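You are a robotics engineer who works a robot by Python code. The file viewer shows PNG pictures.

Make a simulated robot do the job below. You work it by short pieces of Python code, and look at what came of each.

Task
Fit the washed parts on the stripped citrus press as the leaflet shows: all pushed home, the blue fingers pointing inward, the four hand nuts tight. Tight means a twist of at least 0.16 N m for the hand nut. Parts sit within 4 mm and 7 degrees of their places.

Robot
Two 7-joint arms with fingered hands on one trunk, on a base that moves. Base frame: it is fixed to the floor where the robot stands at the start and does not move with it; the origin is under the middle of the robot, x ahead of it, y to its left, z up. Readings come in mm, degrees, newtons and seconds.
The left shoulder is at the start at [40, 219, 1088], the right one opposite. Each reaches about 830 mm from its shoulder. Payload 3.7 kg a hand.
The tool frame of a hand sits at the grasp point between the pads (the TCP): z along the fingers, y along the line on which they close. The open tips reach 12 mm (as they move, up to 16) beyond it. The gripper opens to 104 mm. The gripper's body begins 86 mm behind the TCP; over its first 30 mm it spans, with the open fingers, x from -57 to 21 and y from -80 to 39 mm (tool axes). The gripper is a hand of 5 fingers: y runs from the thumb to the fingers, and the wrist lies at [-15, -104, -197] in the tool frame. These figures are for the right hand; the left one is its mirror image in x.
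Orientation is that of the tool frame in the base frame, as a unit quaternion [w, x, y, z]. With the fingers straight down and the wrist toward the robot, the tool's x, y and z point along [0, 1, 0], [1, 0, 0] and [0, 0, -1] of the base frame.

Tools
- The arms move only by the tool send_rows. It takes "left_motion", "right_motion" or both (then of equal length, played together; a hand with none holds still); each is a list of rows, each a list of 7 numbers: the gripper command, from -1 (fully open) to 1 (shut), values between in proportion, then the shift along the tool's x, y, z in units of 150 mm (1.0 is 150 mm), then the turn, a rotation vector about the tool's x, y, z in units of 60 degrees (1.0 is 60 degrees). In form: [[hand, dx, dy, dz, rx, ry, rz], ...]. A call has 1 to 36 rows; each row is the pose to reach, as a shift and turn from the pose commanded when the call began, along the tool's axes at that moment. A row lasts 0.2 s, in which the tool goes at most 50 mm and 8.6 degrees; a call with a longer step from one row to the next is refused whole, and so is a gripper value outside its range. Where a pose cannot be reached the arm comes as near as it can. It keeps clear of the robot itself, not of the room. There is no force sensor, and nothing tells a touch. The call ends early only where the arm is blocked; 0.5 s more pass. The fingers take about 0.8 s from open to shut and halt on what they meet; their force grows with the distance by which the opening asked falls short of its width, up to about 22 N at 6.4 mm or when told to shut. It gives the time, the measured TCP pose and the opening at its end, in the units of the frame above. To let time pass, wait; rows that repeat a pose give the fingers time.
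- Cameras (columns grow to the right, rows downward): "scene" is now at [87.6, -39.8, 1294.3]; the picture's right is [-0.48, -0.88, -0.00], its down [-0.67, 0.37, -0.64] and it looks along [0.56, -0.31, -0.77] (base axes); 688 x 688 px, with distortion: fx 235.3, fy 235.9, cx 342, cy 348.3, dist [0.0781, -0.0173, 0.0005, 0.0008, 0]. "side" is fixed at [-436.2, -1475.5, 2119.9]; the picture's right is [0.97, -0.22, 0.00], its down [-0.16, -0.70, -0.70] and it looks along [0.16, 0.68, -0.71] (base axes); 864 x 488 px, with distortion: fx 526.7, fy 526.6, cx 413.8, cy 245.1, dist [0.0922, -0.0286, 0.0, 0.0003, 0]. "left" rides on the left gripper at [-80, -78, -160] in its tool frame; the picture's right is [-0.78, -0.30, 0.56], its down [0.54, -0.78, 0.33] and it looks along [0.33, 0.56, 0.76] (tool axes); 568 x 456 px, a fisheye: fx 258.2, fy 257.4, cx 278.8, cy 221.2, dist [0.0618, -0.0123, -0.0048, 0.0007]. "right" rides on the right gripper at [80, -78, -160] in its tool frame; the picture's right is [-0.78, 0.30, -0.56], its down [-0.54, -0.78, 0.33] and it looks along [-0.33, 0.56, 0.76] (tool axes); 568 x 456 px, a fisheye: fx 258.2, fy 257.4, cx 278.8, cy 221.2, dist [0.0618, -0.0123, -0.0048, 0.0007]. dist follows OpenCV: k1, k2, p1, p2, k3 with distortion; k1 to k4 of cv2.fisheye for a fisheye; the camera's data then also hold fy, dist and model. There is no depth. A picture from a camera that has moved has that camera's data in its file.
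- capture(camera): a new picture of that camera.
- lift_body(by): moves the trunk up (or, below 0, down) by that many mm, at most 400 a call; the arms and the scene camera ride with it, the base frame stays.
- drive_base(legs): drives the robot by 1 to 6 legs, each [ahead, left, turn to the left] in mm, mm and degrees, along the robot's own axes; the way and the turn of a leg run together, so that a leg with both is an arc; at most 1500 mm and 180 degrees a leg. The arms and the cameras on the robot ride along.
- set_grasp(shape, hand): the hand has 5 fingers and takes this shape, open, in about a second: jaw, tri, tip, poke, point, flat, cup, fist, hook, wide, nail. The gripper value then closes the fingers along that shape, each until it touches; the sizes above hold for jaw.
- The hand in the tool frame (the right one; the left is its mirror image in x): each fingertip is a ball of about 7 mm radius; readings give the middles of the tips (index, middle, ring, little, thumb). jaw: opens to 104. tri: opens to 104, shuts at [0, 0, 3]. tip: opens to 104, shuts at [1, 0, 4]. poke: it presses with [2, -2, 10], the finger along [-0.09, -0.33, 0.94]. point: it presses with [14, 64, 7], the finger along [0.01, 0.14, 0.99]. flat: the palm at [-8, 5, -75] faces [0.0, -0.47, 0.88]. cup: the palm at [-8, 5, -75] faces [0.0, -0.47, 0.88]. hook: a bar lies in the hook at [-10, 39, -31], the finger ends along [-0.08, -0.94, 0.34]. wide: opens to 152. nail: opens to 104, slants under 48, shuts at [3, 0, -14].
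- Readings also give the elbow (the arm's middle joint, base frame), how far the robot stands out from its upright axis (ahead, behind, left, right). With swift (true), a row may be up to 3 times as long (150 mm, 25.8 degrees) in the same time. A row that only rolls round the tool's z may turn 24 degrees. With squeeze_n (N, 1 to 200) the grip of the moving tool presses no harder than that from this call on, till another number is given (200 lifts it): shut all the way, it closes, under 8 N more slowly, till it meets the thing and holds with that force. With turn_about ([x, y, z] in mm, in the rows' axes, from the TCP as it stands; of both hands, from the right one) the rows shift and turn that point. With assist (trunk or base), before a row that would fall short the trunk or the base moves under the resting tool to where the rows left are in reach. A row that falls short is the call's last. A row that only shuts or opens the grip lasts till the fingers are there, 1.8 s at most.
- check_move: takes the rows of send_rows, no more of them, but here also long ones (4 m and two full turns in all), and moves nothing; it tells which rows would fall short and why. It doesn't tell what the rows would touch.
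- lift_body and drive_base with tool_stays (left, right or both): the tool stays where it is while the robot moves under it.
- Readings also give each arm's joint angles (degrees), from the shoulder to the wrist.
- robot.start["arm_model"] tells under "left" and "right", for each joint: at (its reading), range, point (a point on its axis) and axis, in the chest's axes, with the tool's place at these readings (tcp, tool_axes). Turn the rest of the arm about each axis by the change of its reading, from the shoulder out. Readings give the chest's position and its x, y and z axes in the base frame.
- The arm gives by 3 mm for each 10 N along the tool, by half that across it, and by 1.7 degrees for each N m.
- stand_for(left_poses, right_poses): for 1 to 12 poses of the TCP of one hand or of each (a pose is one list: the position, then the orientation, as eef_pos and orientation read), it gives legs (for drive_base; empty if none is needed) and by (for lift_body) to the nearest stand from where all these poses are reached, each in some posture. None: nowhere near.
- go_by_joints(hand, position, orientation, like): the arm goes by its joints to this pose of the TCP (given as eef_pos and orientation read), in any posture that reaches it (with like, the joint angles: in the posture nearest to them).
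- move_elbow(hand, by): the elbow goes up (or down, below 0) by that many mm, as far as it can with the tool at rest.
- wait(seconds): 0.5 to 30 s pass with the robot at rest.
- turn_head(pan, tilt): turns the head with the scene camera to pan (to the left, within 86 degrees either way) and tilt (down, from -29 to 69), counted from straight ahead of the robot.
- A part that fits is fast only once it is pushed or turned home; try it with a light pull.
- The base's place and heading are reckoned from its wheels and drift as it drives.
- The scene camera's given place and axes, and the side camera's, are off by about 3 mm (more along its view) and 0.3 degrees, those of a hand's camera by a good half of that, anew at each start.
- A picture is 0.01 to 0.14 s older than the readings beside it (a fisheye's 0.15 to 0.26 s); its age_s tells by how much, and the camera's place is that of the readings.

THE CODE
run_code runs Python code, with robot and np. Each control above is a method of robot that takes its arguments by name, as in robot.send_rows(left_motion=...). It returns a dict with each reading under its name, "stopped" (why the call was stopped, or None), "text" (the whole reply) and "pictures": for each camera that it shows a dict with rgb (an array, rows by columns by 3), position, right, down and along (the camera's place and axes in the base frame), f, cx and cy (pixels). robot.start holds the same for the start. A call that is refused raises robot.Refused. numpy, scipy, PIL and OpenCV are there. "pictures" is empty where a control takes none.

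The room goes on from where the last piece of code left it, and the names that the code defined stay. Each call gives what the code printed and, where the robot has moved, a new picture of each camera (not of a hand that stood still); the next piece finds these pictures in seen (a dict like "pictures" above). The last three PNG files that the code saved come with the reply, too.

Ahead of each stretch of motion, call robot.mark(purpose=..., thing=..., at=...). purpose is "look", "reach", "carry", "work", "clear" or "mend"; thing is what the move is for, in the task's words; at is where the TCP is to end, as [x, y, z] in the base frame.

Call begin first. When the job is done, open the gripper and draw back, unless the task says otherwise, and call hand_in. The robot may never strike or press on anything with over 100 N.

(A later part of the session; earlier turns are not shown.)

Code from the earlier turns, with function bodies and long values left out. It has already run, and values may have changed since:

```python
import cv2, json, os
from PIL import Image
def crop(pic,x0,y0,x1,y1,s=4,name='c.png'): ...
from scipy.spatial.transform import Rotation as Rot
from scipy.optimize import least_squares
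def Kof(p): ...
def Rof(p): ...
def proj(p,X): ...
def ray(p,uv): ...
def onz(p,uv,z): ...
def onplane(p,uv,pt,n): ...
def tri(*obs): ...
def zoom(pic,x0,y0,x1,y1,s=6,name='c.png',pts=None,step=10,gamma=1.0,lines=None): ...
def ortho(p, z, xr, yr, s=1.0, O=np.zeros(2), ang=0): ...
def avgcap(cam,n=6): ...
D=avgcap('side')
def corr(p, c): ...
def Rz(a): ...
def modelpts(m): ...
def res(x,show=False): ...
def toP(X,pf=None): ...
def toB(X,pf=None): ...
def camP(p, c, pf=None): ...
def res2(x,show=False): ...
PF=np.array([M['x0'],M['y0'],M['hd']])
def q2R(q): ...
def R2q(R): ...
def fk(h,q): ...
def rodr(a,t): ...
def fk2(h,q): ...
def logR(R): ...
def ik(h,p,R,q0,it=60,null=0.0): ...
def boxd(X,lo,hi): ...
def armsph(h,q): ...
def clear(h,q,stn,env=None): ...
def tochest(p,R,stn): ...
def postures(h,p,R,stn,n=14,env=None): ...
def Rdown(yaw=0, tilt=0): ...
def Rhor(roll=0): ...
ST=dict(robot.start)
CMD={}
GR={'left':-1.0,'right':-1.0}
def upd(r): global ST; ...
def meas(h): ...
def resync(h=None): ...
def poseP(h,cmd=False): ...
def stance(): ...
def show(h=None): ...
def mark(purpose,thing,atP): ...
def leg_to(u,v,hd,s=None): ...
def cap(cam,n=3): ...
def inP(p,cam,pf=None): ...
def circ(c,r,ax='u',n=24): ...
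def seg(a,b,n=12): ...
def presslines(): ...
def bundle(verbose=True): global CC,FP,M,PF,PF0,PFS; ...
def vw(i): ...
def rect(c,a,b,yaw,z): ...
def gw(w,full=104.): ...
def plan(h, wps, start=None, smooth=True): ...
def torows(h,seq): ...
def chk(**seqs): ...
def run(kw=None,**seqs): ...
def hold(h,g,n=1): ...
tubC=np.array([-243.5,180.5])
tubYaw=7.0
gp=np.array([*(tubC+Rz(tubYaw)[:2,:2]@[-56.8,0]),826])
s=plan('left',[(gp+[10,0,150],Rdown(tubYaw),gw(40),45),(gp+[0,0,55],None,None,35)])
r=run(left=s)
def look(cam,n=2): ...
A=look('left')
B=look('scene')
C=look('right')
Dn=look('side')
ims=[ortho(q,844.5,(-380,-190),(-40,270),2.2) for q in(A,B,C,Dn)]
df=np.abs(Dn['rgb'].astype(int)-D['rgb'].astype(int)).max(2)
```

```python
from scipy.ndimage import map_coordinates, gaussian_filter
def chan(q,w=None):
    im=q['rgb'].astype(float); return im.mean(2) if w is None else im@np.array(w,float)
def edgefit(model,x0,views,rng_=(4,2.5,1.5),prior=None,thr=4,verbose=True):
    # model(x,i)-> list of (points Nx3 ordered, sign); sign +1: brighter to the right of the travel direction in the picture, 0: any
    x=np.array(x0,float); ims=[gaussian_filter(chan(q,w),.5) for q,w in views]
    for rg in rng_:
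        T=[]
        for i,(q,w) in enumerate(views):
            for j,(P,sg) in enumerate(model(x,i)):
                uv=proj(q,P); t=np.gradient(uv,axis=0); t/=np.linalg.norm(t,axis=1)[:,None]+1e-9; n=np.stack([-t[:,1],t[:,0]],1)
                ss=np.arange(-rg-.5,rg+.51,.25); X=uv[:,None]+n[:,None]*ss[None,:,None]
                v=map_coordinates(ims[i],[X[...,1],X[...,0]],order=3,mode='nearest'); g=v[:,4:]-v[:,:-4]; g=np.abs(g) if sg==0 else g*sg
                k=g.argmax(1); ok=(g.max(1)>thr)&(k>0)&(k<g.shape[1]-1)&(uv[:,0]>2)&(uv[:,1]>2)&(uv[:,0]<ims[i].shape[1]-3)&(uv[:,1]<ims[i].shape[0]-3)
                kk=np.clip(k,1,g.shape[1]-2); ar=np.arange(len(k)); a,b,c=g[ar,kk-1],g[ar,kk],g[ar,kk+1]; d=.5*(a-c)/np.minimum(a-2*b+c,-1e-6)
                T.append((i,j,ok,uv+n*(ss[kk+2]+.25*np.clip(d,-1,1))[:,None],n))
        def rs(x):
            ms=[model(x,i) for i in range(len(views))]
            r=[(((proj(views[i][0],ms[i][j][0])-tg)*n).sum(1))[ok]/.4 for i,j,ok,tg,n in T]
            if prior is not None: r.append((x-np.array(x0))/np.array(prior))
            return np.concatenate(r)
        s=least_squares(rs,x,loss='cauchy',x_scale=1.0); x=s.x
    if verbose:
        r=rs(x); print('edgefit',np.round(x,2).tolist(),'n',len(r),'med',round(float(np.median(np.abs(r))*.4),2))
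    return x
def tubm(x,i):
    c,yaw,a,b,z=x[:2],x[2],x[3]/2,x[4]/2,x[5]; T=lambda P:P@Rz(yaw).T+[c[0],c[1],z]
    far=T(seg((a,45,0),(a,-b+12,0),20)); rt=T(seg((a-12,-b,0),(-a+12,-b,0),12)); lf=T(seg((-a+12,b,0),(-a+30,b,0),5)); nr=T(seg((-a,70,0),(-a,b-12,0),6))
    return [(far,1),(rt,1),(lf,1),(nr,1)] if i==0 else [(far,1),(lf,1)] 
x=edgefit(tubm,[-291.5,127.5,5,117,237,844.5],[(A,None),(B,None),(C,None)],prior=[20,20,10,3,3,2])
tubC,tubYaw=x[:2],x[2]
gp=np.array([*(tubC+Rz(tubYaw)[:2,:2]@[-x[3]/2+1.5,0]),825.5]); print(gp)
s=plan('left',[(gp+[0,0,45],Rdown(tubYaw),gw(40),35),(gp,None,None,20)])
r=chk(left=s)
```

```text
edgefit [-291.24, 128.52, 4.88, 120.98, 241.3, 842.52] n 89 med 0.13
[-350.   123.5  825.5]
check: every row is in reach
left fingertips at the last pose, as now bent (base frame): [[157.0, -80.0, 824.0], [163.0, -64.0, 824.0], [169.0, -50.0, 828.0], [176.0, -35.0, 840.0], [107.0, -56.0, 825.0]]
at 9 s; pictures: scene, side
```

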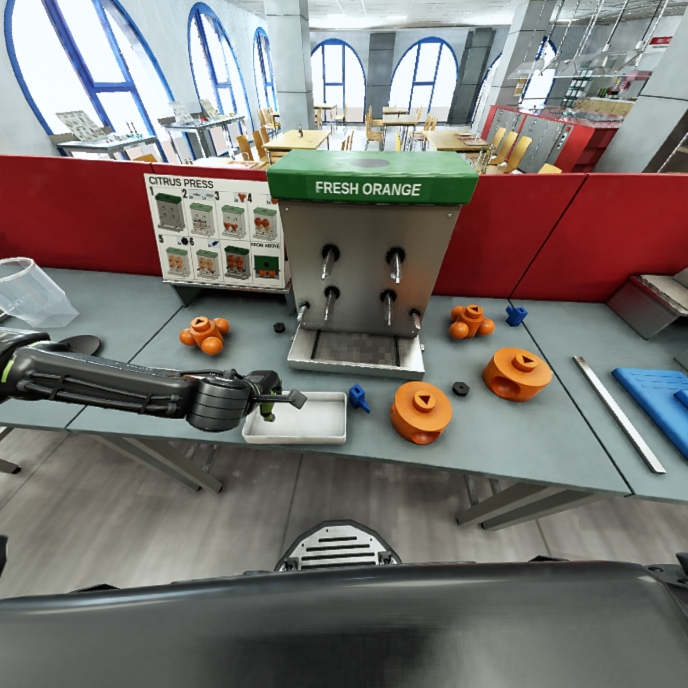

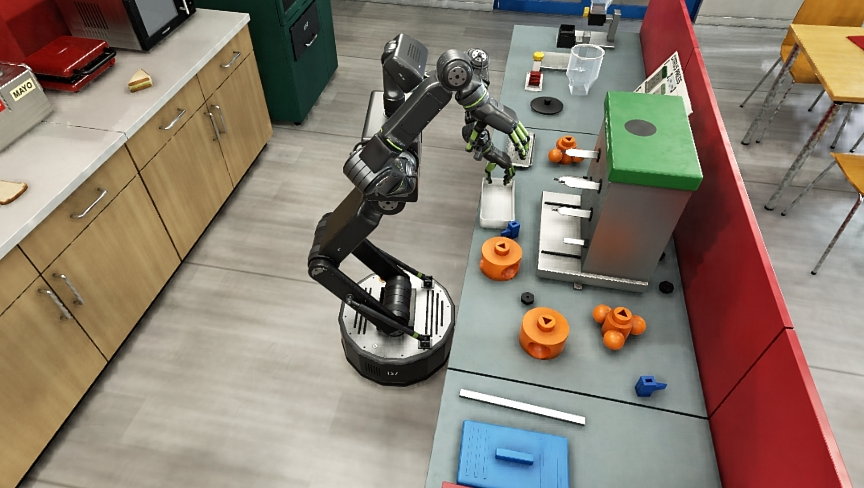

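```python
resync('left')
gp=np.array([-349.5,123.5,825.5])
mark('reach','juice tub',gp)
s=plan('left',[(gp+[0,0,42],Rdown(tubYaw),gw(40),35),(gp,None,None,20)])
r=run(left=s); show('left')
A=look('left'); B=look('scene')
x2=edgefit(tubm,x,[(A,None),(B,None)],prior=[20,20,10,1,1,1])
if np.abs(x2[:2]-x[:2]).max()<3:
    r=run(left=hold('left',1.0)); show('left'); print(ST['left_fingertips'])
```

```text
left P [-348.5  121.8  825.6] err [ 1.  -1.7  0.1] [0.2 0.  0.1] w 41.0 q [  85.   31. -124.  138.   24.  -86.  118.] elb [-397.6  394.9 1133.3] (62, 'counter', 140)
stance [-656.6  -18.3    9.  1170.6] t 10.4
edgefit [-289.63, 129.25, 4.92, 120.98, 241.44, 842.15] n 61 med 0.08
left P [-348.6  121.8  825.8] err [ 0.9 -1.7  0.3] [0.1 0.1 0.1] w 0.2 q [  85.   31. -124.  138.   24.  -86.  118.] elb [-397.6  394.9 1133.3] (62, 'counter', 140)
stance [-656.7  -18.2    8.9 1170.5] t 12.5
[[-5.8, 5.4, 3.5], [10.7, 4.1, 4.4], [27.2, 4.9, 0.6], [43.4, 4.1, -12.2], [-0.3, -8.4, 3.2]]
at 12 s; pictures: scene, left, side
```

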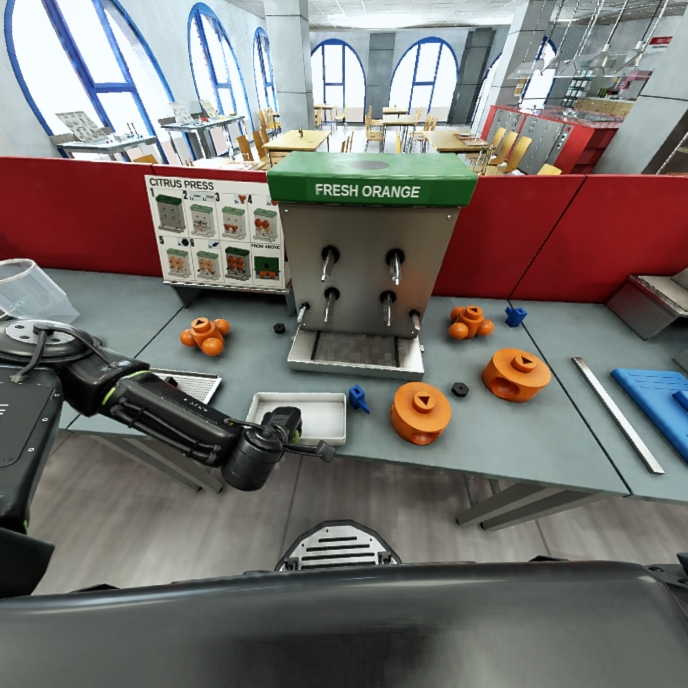

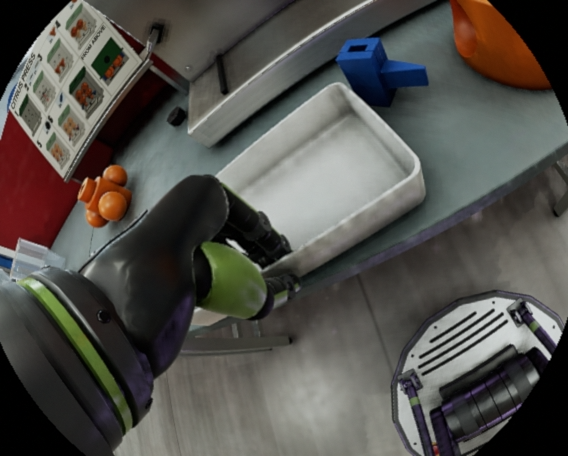

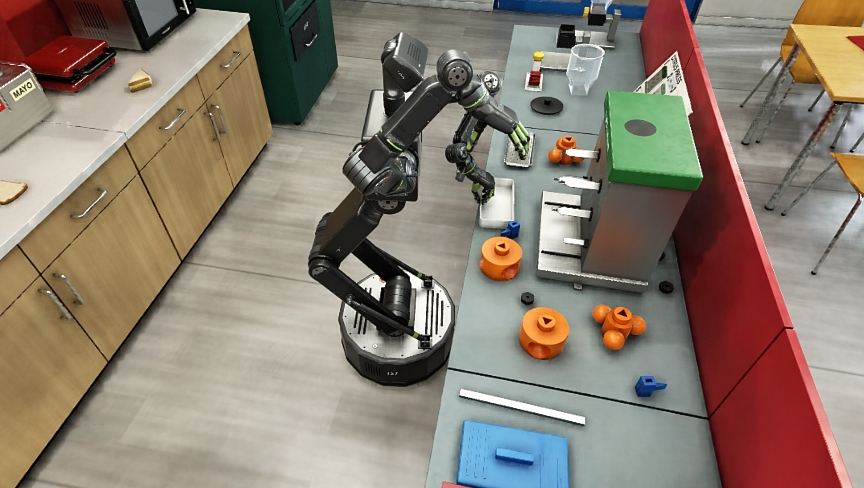

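```python
resync('left'); p,R=poseP('left',True)
mark('carry','juice tub',(-117,-2,866))
s=plan('left',[(p+[0,0,25],None,1.0,15),(p+[8,0,78],None,None,28),((-160,-2,900),Rdown(0),None,35)])
r=run(left=s); show('left'); print(ST['left_fingertips'])
A=look('left'); B=look('scene'); C=look('right')
p,R=poseP('left')
tc=p[:2]+[59.4,2.3]; ln=[rect(tc,120,240,0,p[2]+17),rect(tc,116,236,0,p[2]-17)]
zoom(A,150,40,500,380,3.5,'a.png',lines=ln,step=20); zoom(B,260,290,450,420,6,'b.png',lines=ln); zoom(C,30,80,200,230,7,'c.png',lines=ln)
```

```text
STOPPED: stopped in row 12 (left hand): the arm was blocked; the commanded pose is now the measured one
left P [-204.2    8.2  917. ] err [0. 0. 0.] [0. 0. 0.] w 0.1 q [  96.   11. -105.  103.   59.  -74.   91.] elb [-349.5  296.8 1196.3] (134, 'shL', 110)
stance [-664.7  -15.6    8.7 1165.2] t 16.3
[[-5.2, -6.2, -0.5], [11.3, -3.9, 0.5], [27.2, -3.1, -0.8], [41.9, 1.6, -11.4], [17.6, -36.6, 3.8]]
at 16 s; pictures: scene, right, left, side, a.png, b.png, c.png
```

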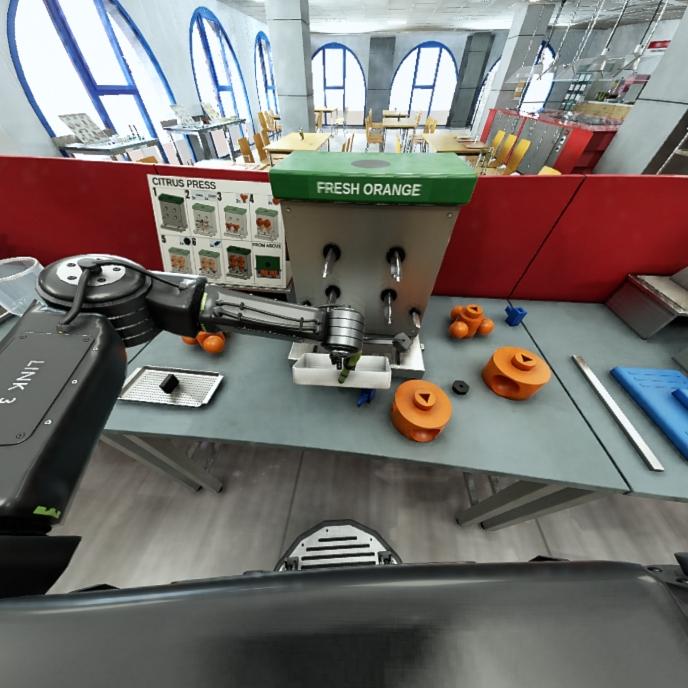

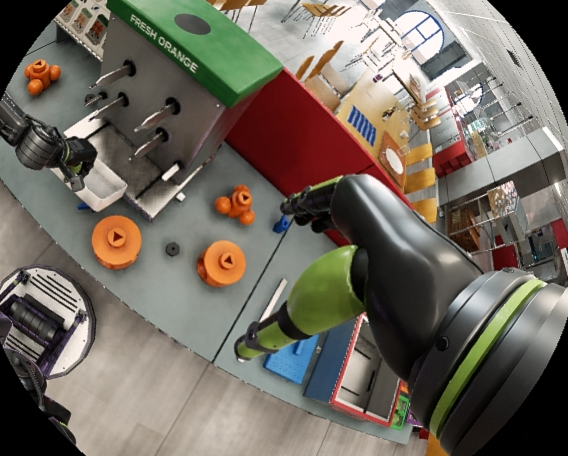

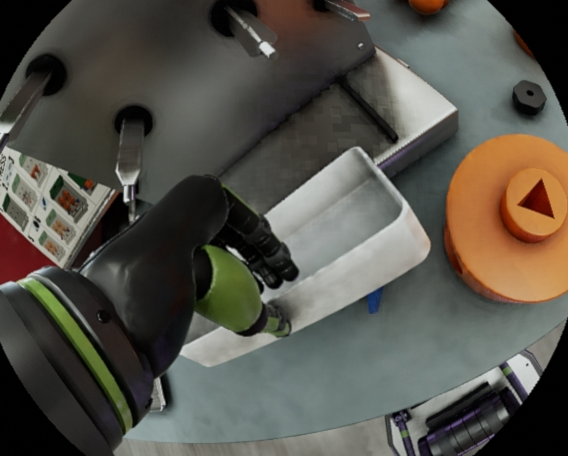

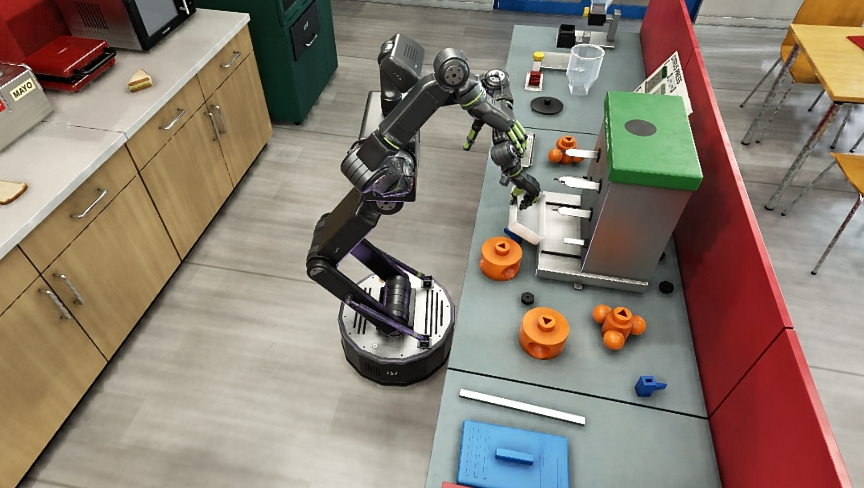

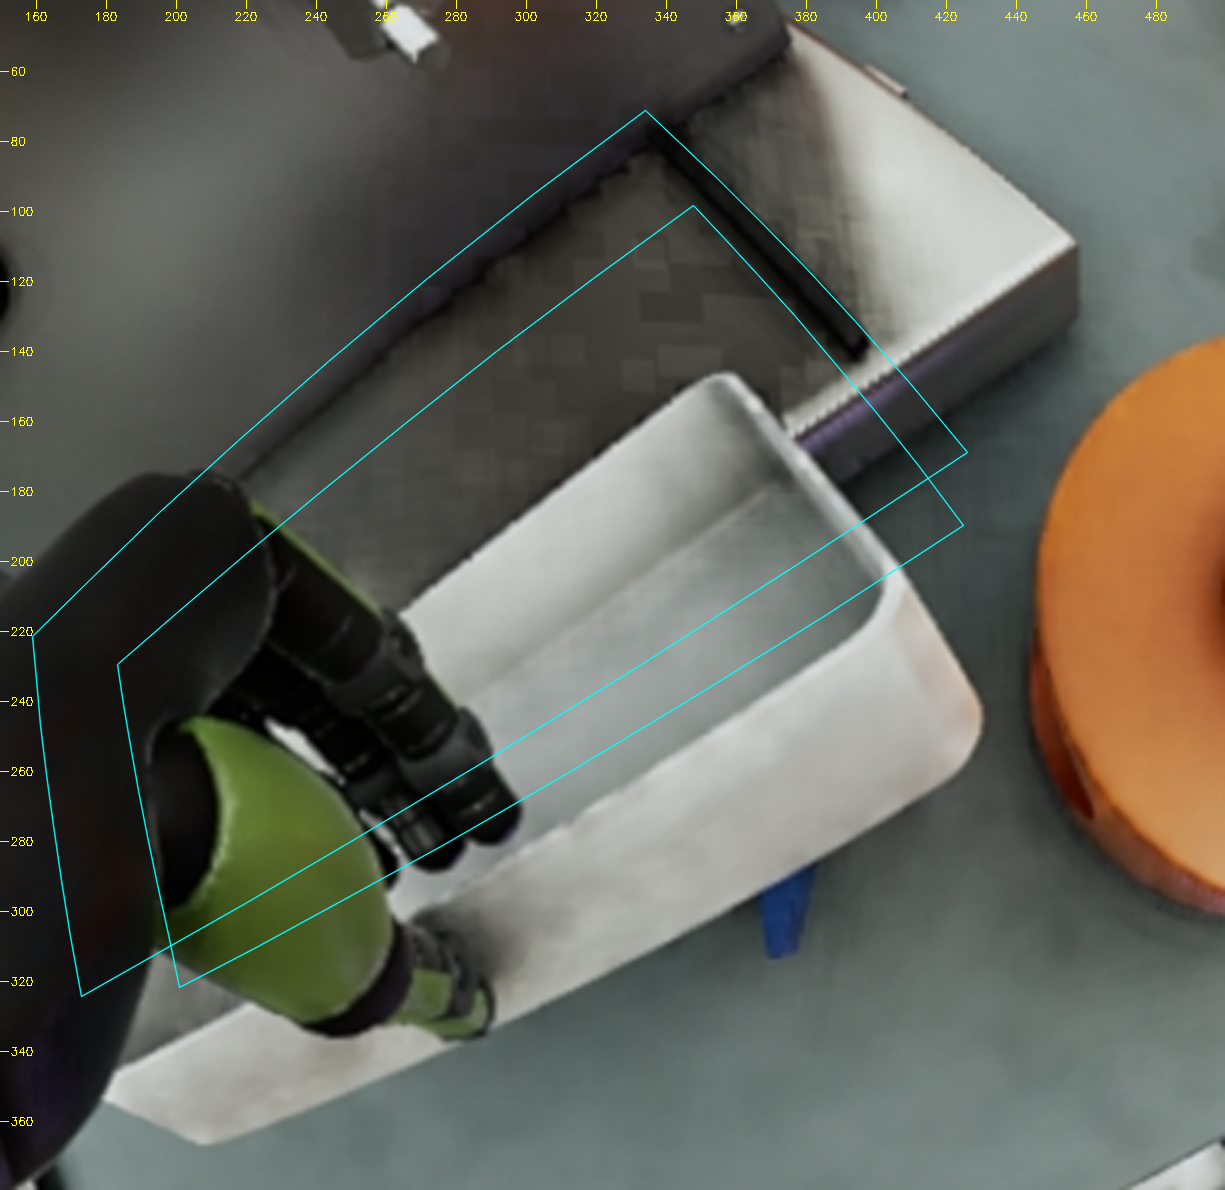

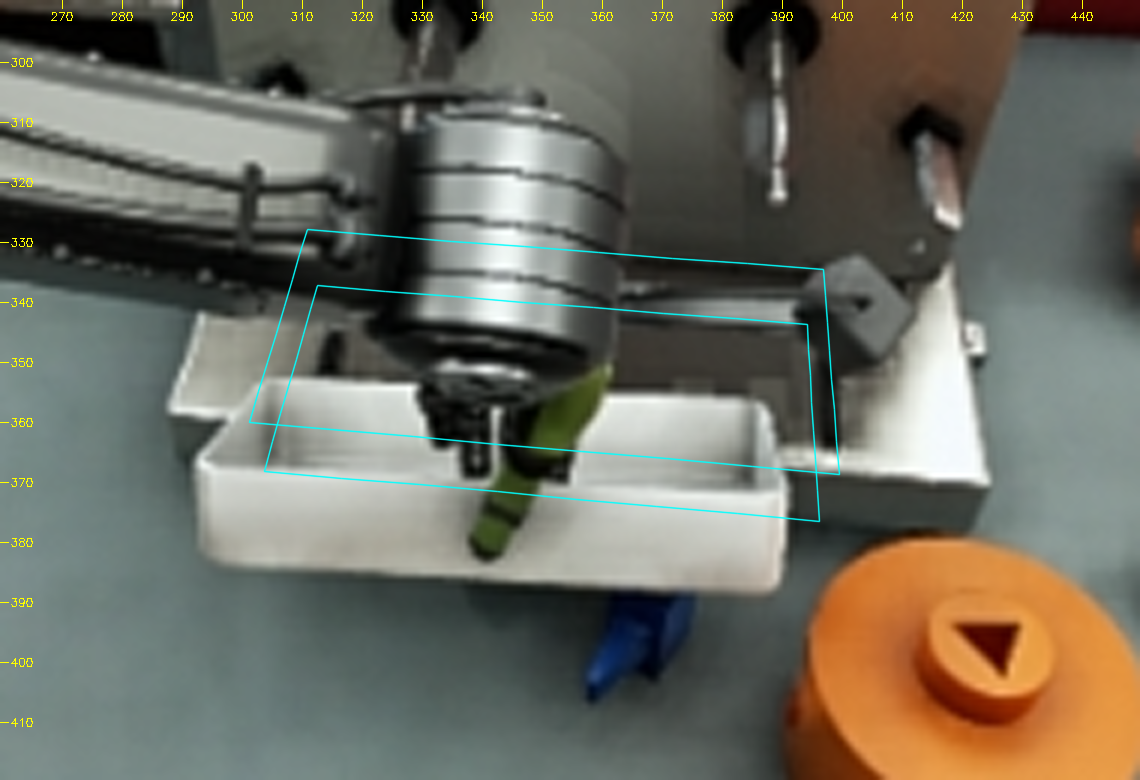

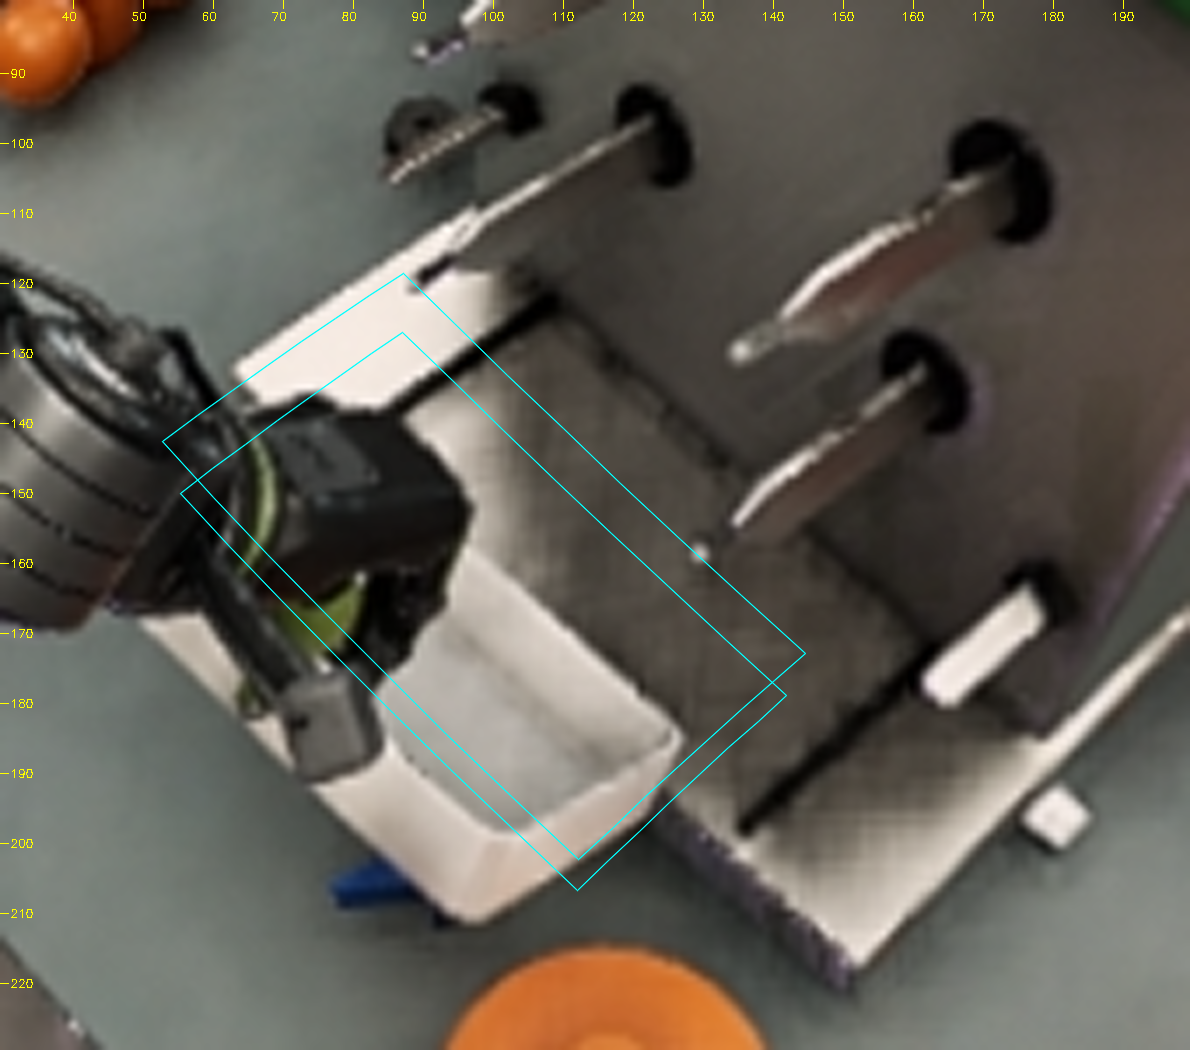

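```python
Dn=look('side',3); print(r['text'])
cor=lambda x,k: Rot.from_euler('ZYX',x[3:6],degrees=True).as_matrix()@np.array(k,float)+x[:3]
a,b,hh=58,118,17.2
ob=[(A,(-a,-b,hh),(402,212)),(A,(a,-b,hh),(356,146)),(A,(-a,-b,-hh),(430,251)),(A,(-a,b,-hh),(208,367)),(A,(-a,b,hh),(179,353)),
(B,(-a,b,hh),(292.5,366)),(B,(-a,-b,hh),(390.5,371.5)),(B,(a,-b,hh),(387,356.3)),(B,(a,b,hh),(304,352.5)),(B,(-a,b,-hh),(293,383.5)),(B,(-a,-b,-hh),(389.5,388)),
(C,(a,-b,hh),(127,185)),(C,(-a,-b,hh),(101,198.5)),(C,(-a,-b,-hh),(97,211.5))]
s_=least_squares(lambda x:np.concatenate([proj(q,cor(x,k))[0]-uv for q,k,uv in ob]),[-190,20,870,0,30,0],loss='soft_l1'); xt=s_.x; print(xt,s_.fun)
for k in[(60,0,17),(60,0,-17),(-60,0,17),(-60,0,-17)]: print(k,cor(xt,k))
p,R=poseP('left'); print('tips',[np.round(p+R@np.array(t),1) for t in ST['left_fingertips']]); print(np.round(R,2))
ln=[np.array([cor(xt,k) for k in rect((0,0),120,240,0,z)]) for z in(17,-17)]
zoom(Dn,490,175,560,265,13,'a.png',lines=ln); zoom(Dn,490,175,560,265,13,'b.png'); zoom(A,150,100,460,380,4,'c.png',lines=ln+presslines())
```

```text
time: 16.3
left_eef_pos: [218.7, -233.2, 917.0]
left_orientation: [-0.035, 0.839, 0.543, -0.009]
left_width: 0.1
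left_shape: jaw
left_fingertips: [[-5.2, -6.2, -0.5], [11.3, -3.9, 0.5], [27.2, -3.1, -0.8], [41.9, 1.6, -11.4], [17.6, -36.6, 3.8]]
left_joint angles: [96.2, 11.1, -105.2, 102.9, 58.8, -74.3, 91.2]
left_elbow: [207.5, 89.7, 1196.3]
right_eef_pos: [-36.0, -524.0, 1402.8]
right_orientation: [0.002, 0.798, 0.602, 0.001]
right_width: 103.8
right_shape: jaw
right_fingertips: [[6.4, 58.4, 3.2], [-10.8, 58.6, 3.9], [-28.0, 58.7, 0.0], [-43.0, 57.2, -19.4], [-0.5, -58.7, 1.7]]
right_joint angles: [14.5, 130.4, 33.3, 78.8, -54.1, 100.6, -168.2]
right_elbow: [-323.0, -499.9, 1378.3]
left joints allow a turn about the tool's z of: [170.0, -120.0]
trunk travel left (down, up): [-402.0, 69.0]
robot x, y, heading: [-202.3, -66.2, -16.0]
stands out: [503.0, 347.0, 320.0, 527.0]
chest position: [-209.5, -62.1, 1165.2]
chest axes: [[0.9618, -0.2738, 0.0056], [0.2738, 0.9618, -0.0007], [-0.0052, 0.0022, 1.0]]
head pan, tilt: [-3.0, 47.1]
stopped in row 12 (left hand): the arm was blocked; the commanded pose is now the measured one
[-185.6   30.3  885.5   -1.7   31.5   -6.4] [ 2.9  0.3  0.2 -0.5 -0.4 -3.9 -0.8 -0.7 -0.1  0.1 -1.3  4.8 -1.3 -0.  -1.   0.8  0.1  4.6 -0.6  0.4 -0.4 -2.7 -0.2  0.5 -1.2  0.6 -1.  -1.9]
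(60, 0, 17) [-125.5   30.4  868.6]
(60, 0, -17) [-143.3   27.1  839.8]
(-60, 0, 17) [-227.8   33.5  931.3]
(-60, 0, -17) [-245.6   30.3  902.5]
tips [array([-210.3,    2.9,  917.8]), array([-208.3,   19.5,  917. ]), array([-207.5,   35.4,  918.6]), array([-202.2,   49.9,  929.2]), array([-241.2,   25.5,  916.1])]
[[-0.   1.  -0.1]
 [ 1.   0.   0. ]
 [ 0.  -0.1 -1. ]]
at 16 s; pictures: a.png, b.png, c.png
```

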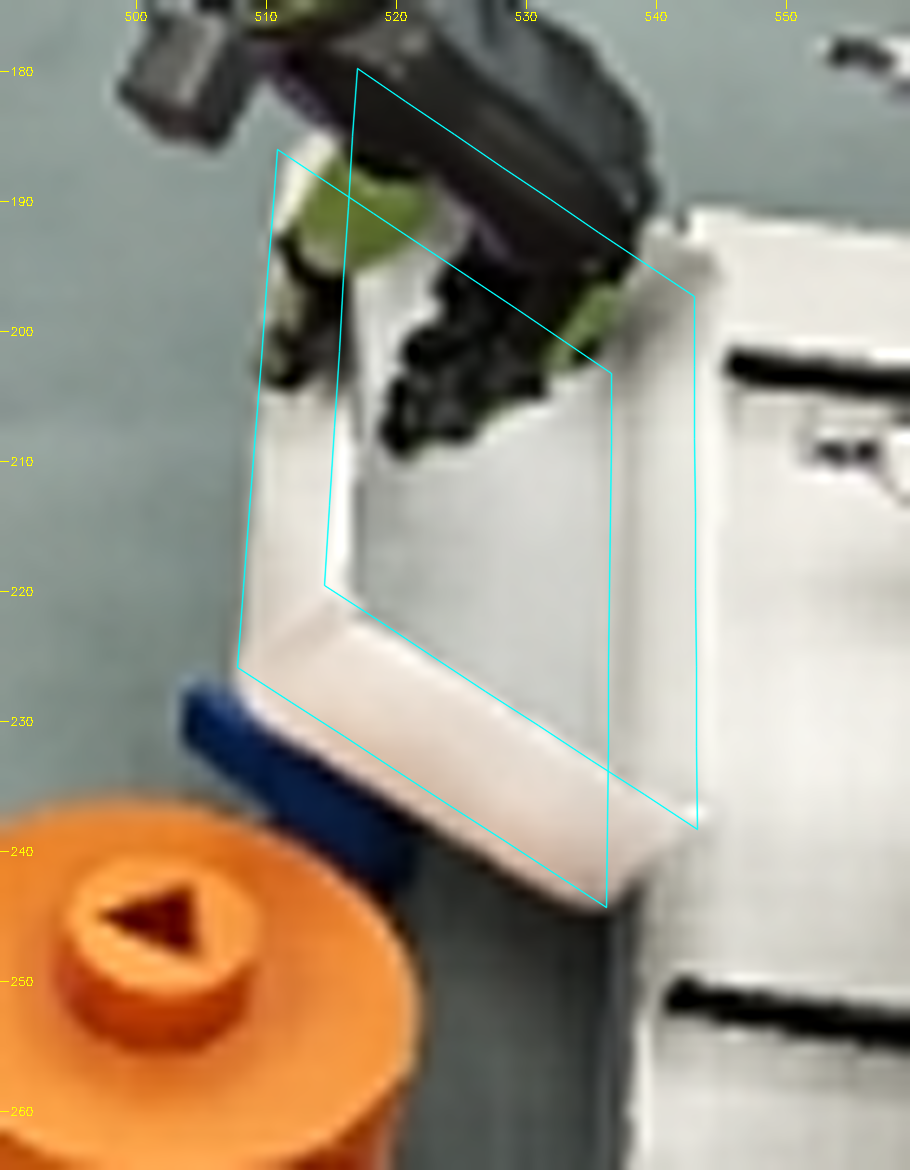

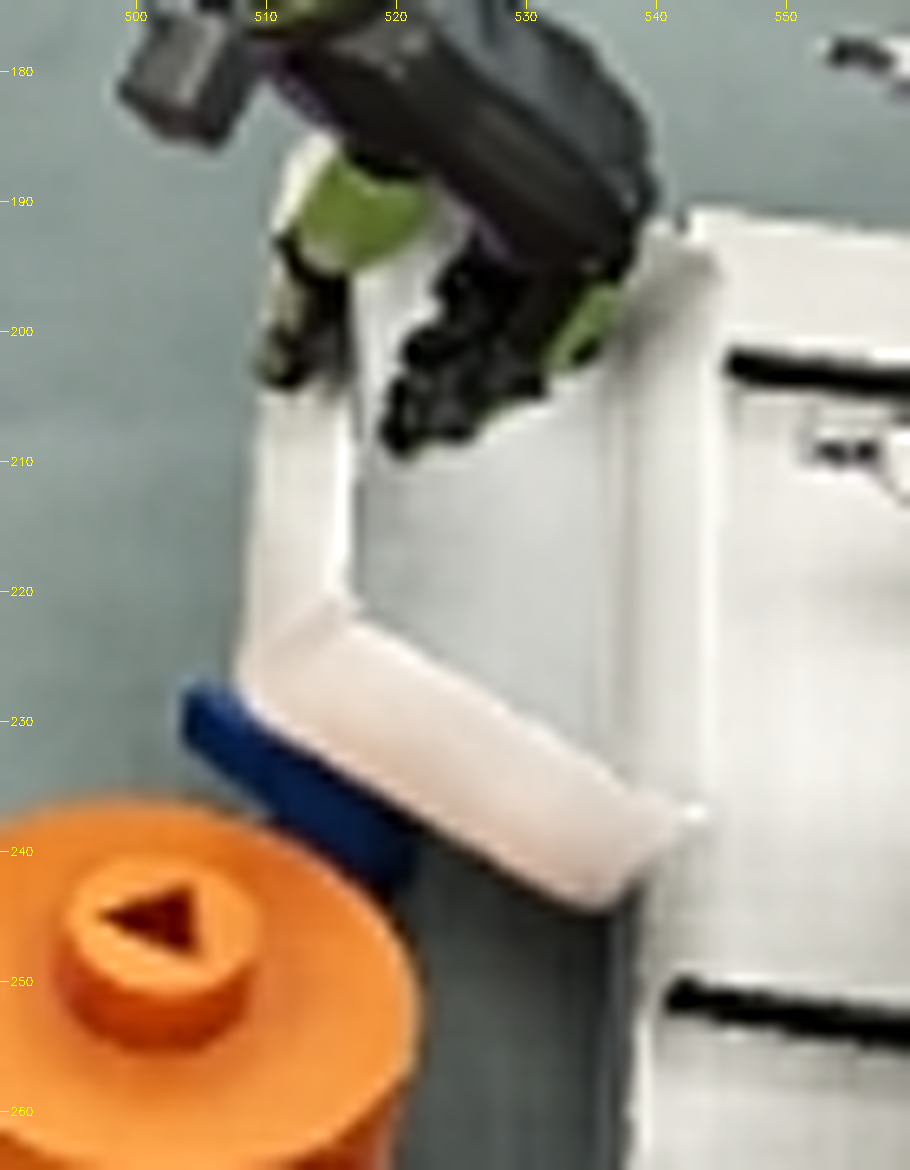

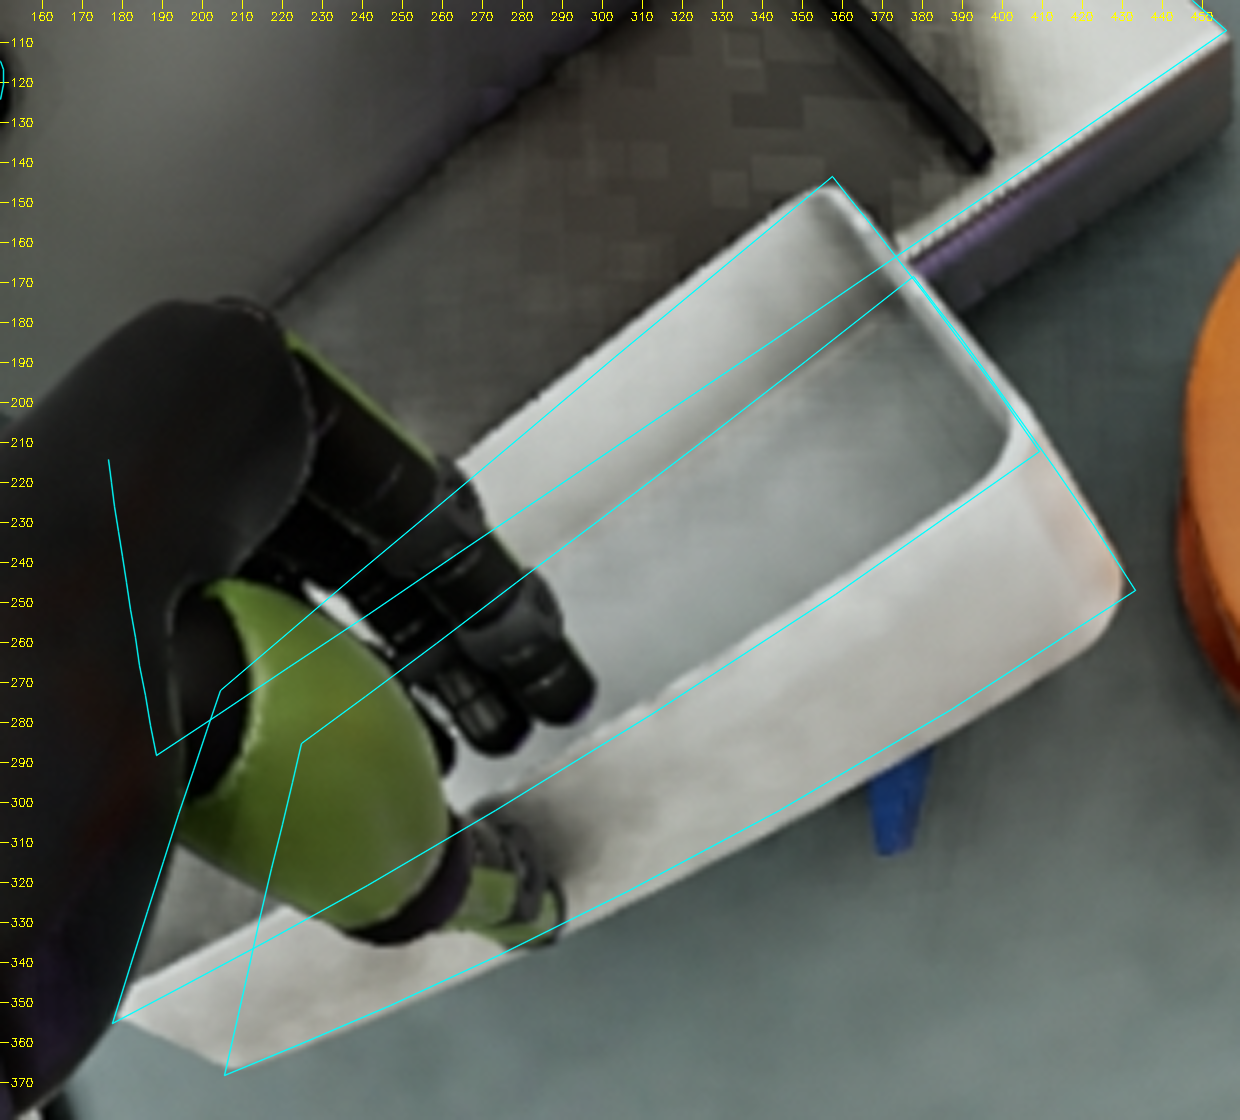

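```python
mark('mend','juice tub',(-235,22,913))
s=plan('left',[((-235,22,913),Rdown(0,-12),1.0,7,2)])
r=run(left=s); show('left'); print(ST['left_fingertips'],ST['robot x, y, heading'])
A=look('left'); B=look('scene'); C=look('right'); Dn=look('side')
zoom(A,150,100,460,380,4,'a.png',lines=presslines()); zoom(Dn,490,175,560,265,10,'b.png'); zoom(B,270,320,430,430,7,'c.png',lines=presslines())
```

```text
left P [-227.9   21.   911. ] err [ 7.1 -1.  -2. ] [-0.6 -1.4 -0.5] w 0.1 q [  96.   15. -104.  106.   65.  -73.   88.] elb [-357.5  317.4 1192.5] (141, 'shL', 112)
stance [-660.1  -17.     8.7 1163.9] t 18.0
[[-6.3, -1.2, 0.3], [11.4, -1.5, 1.7], [27.7, -1.6, 0.4], [41.9, 1.6, -11.4], [6.2, -16.2, 3.0]] [-202.2, -66.3, -16.0]
at 18 s; pictures: scene, left, side, a.png, b.png, c.png
```

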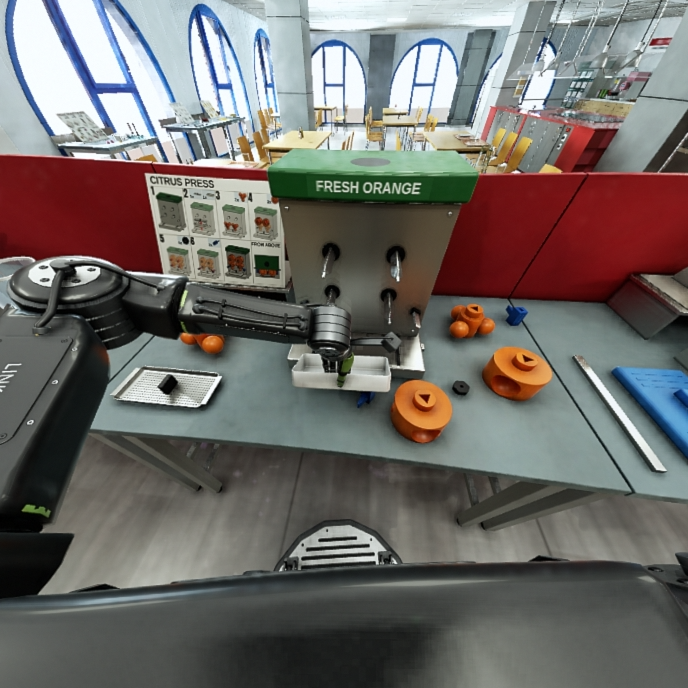

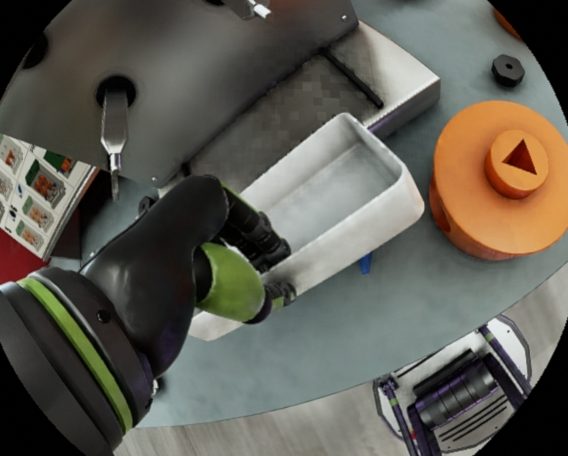

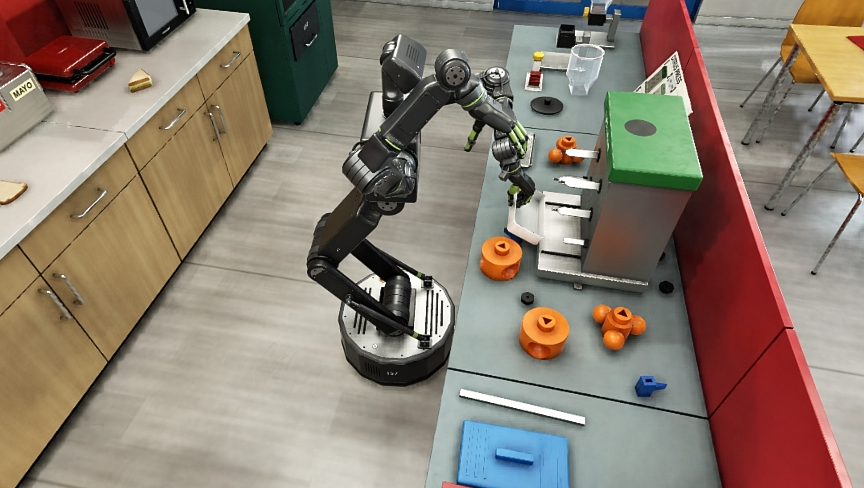

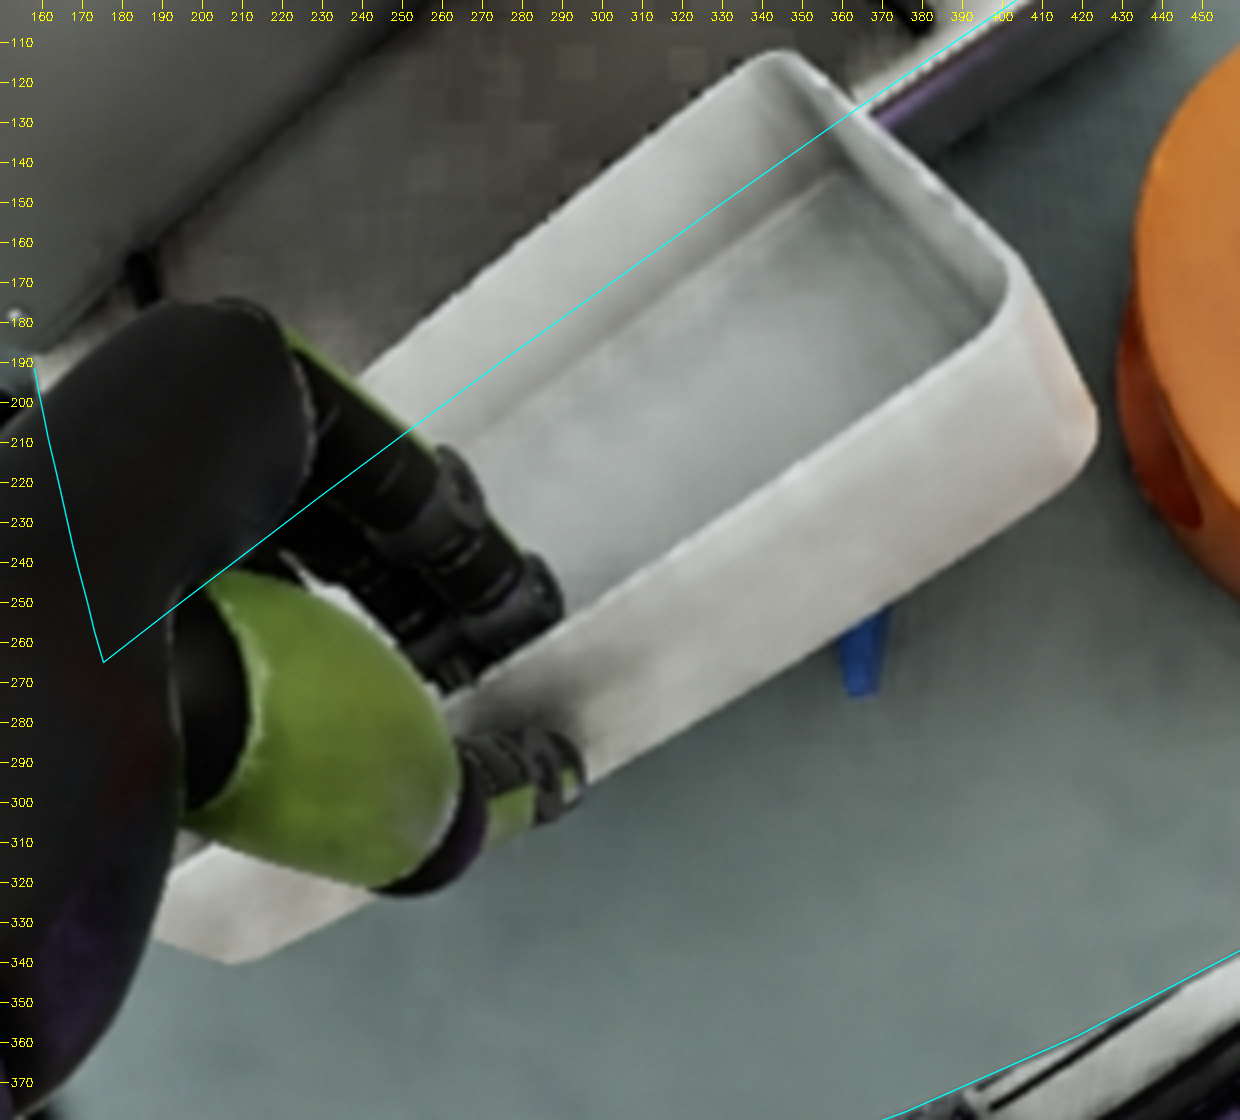

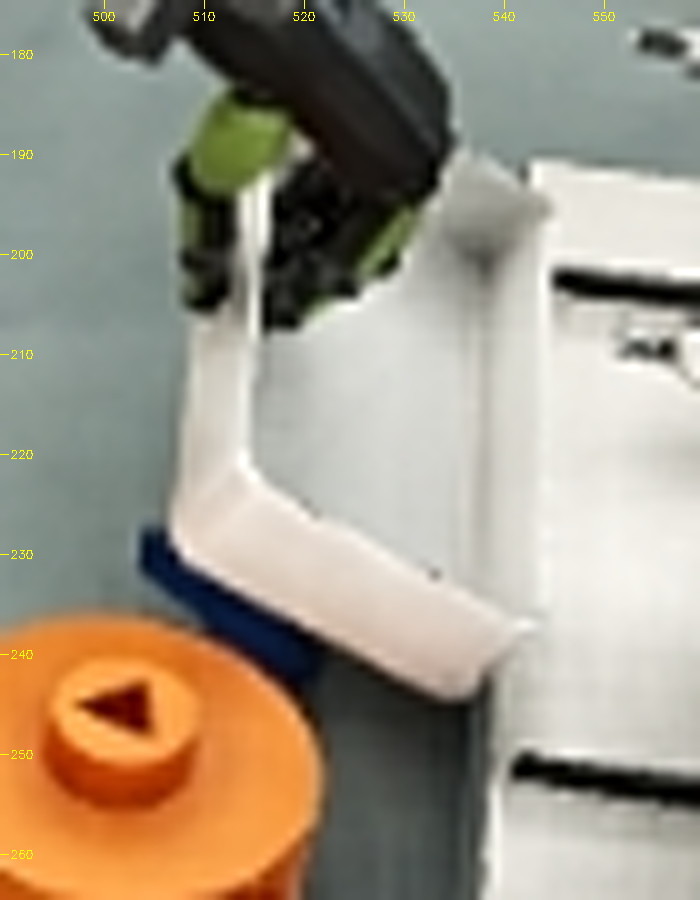

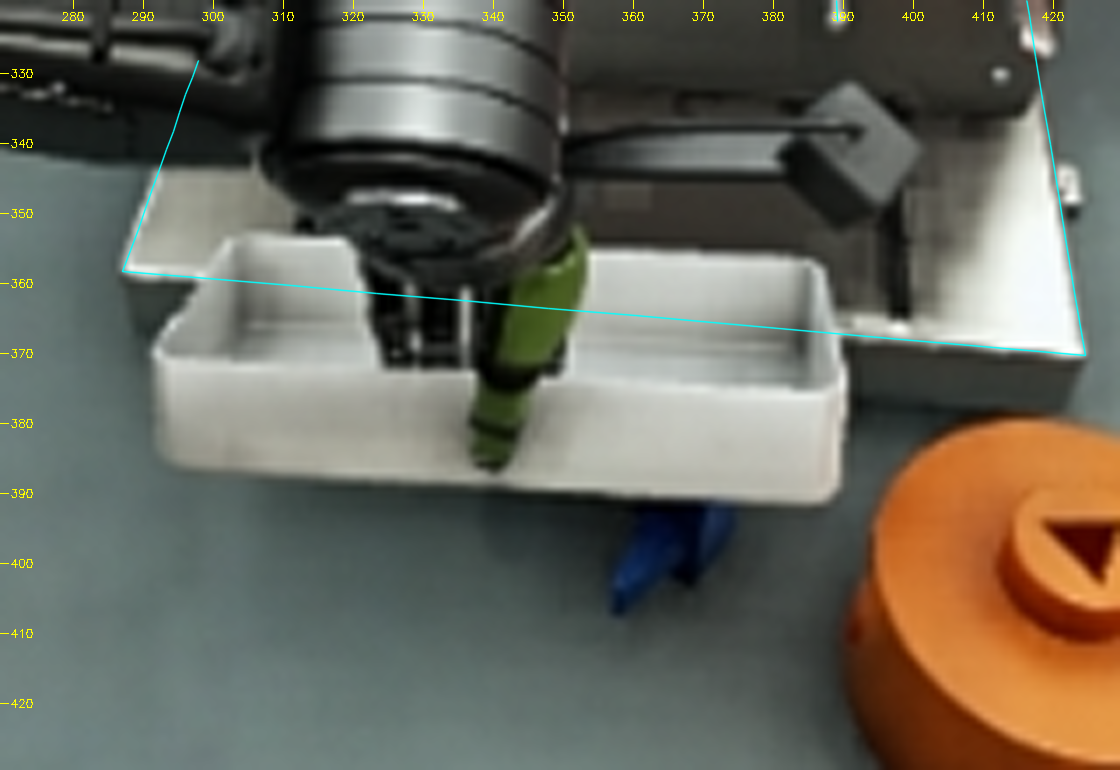

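```python
resync('left')
mark('mend','juice tub',(-236,10,962))
s=plan('left',[((-238,21,922),None,1.0,8),((-236,10,962),Rdown(0,5),1.0,12,3.5)])
r=run(left=s); show('left'); print(ST['left_fingertips'],ST['robot x, y, heading'])
A=look('left'); B=look('scene'); C=look('right'); Dn=look('side')
zoom(A,150,80,460,380,4,'a.png',lines=presslines()); zoom(Dn,490,165,560,255,10,'b.png'); zoom(B,270,300,430,430,7,'c.png',lines=presslines())
```

```text
left P [-231.7   10.1  957.3] err [ 4.3  0.1 -4.7] [ 0.1 -0.2  0.3] w 0.1 q [ 101.   14. -105.  118.   51.  -81.  104.] elb [-358.1  309.4 1223.6] (136, 'shL', 159)
stance [-656.5  -17.6    8.7 1166. ] t 20.1
[[-6.1, 0.8, 2.2], [13.7, -0.3, 2.3], [27.9, -1.2, -0.2], [42.0, 2.9, -13.0], [5.2, -13.9, 3.3]] [-202.3, -66.2, -16.0]
at 20 s; pictures: scene, right, left, side, a.png, b.png, c.png
```

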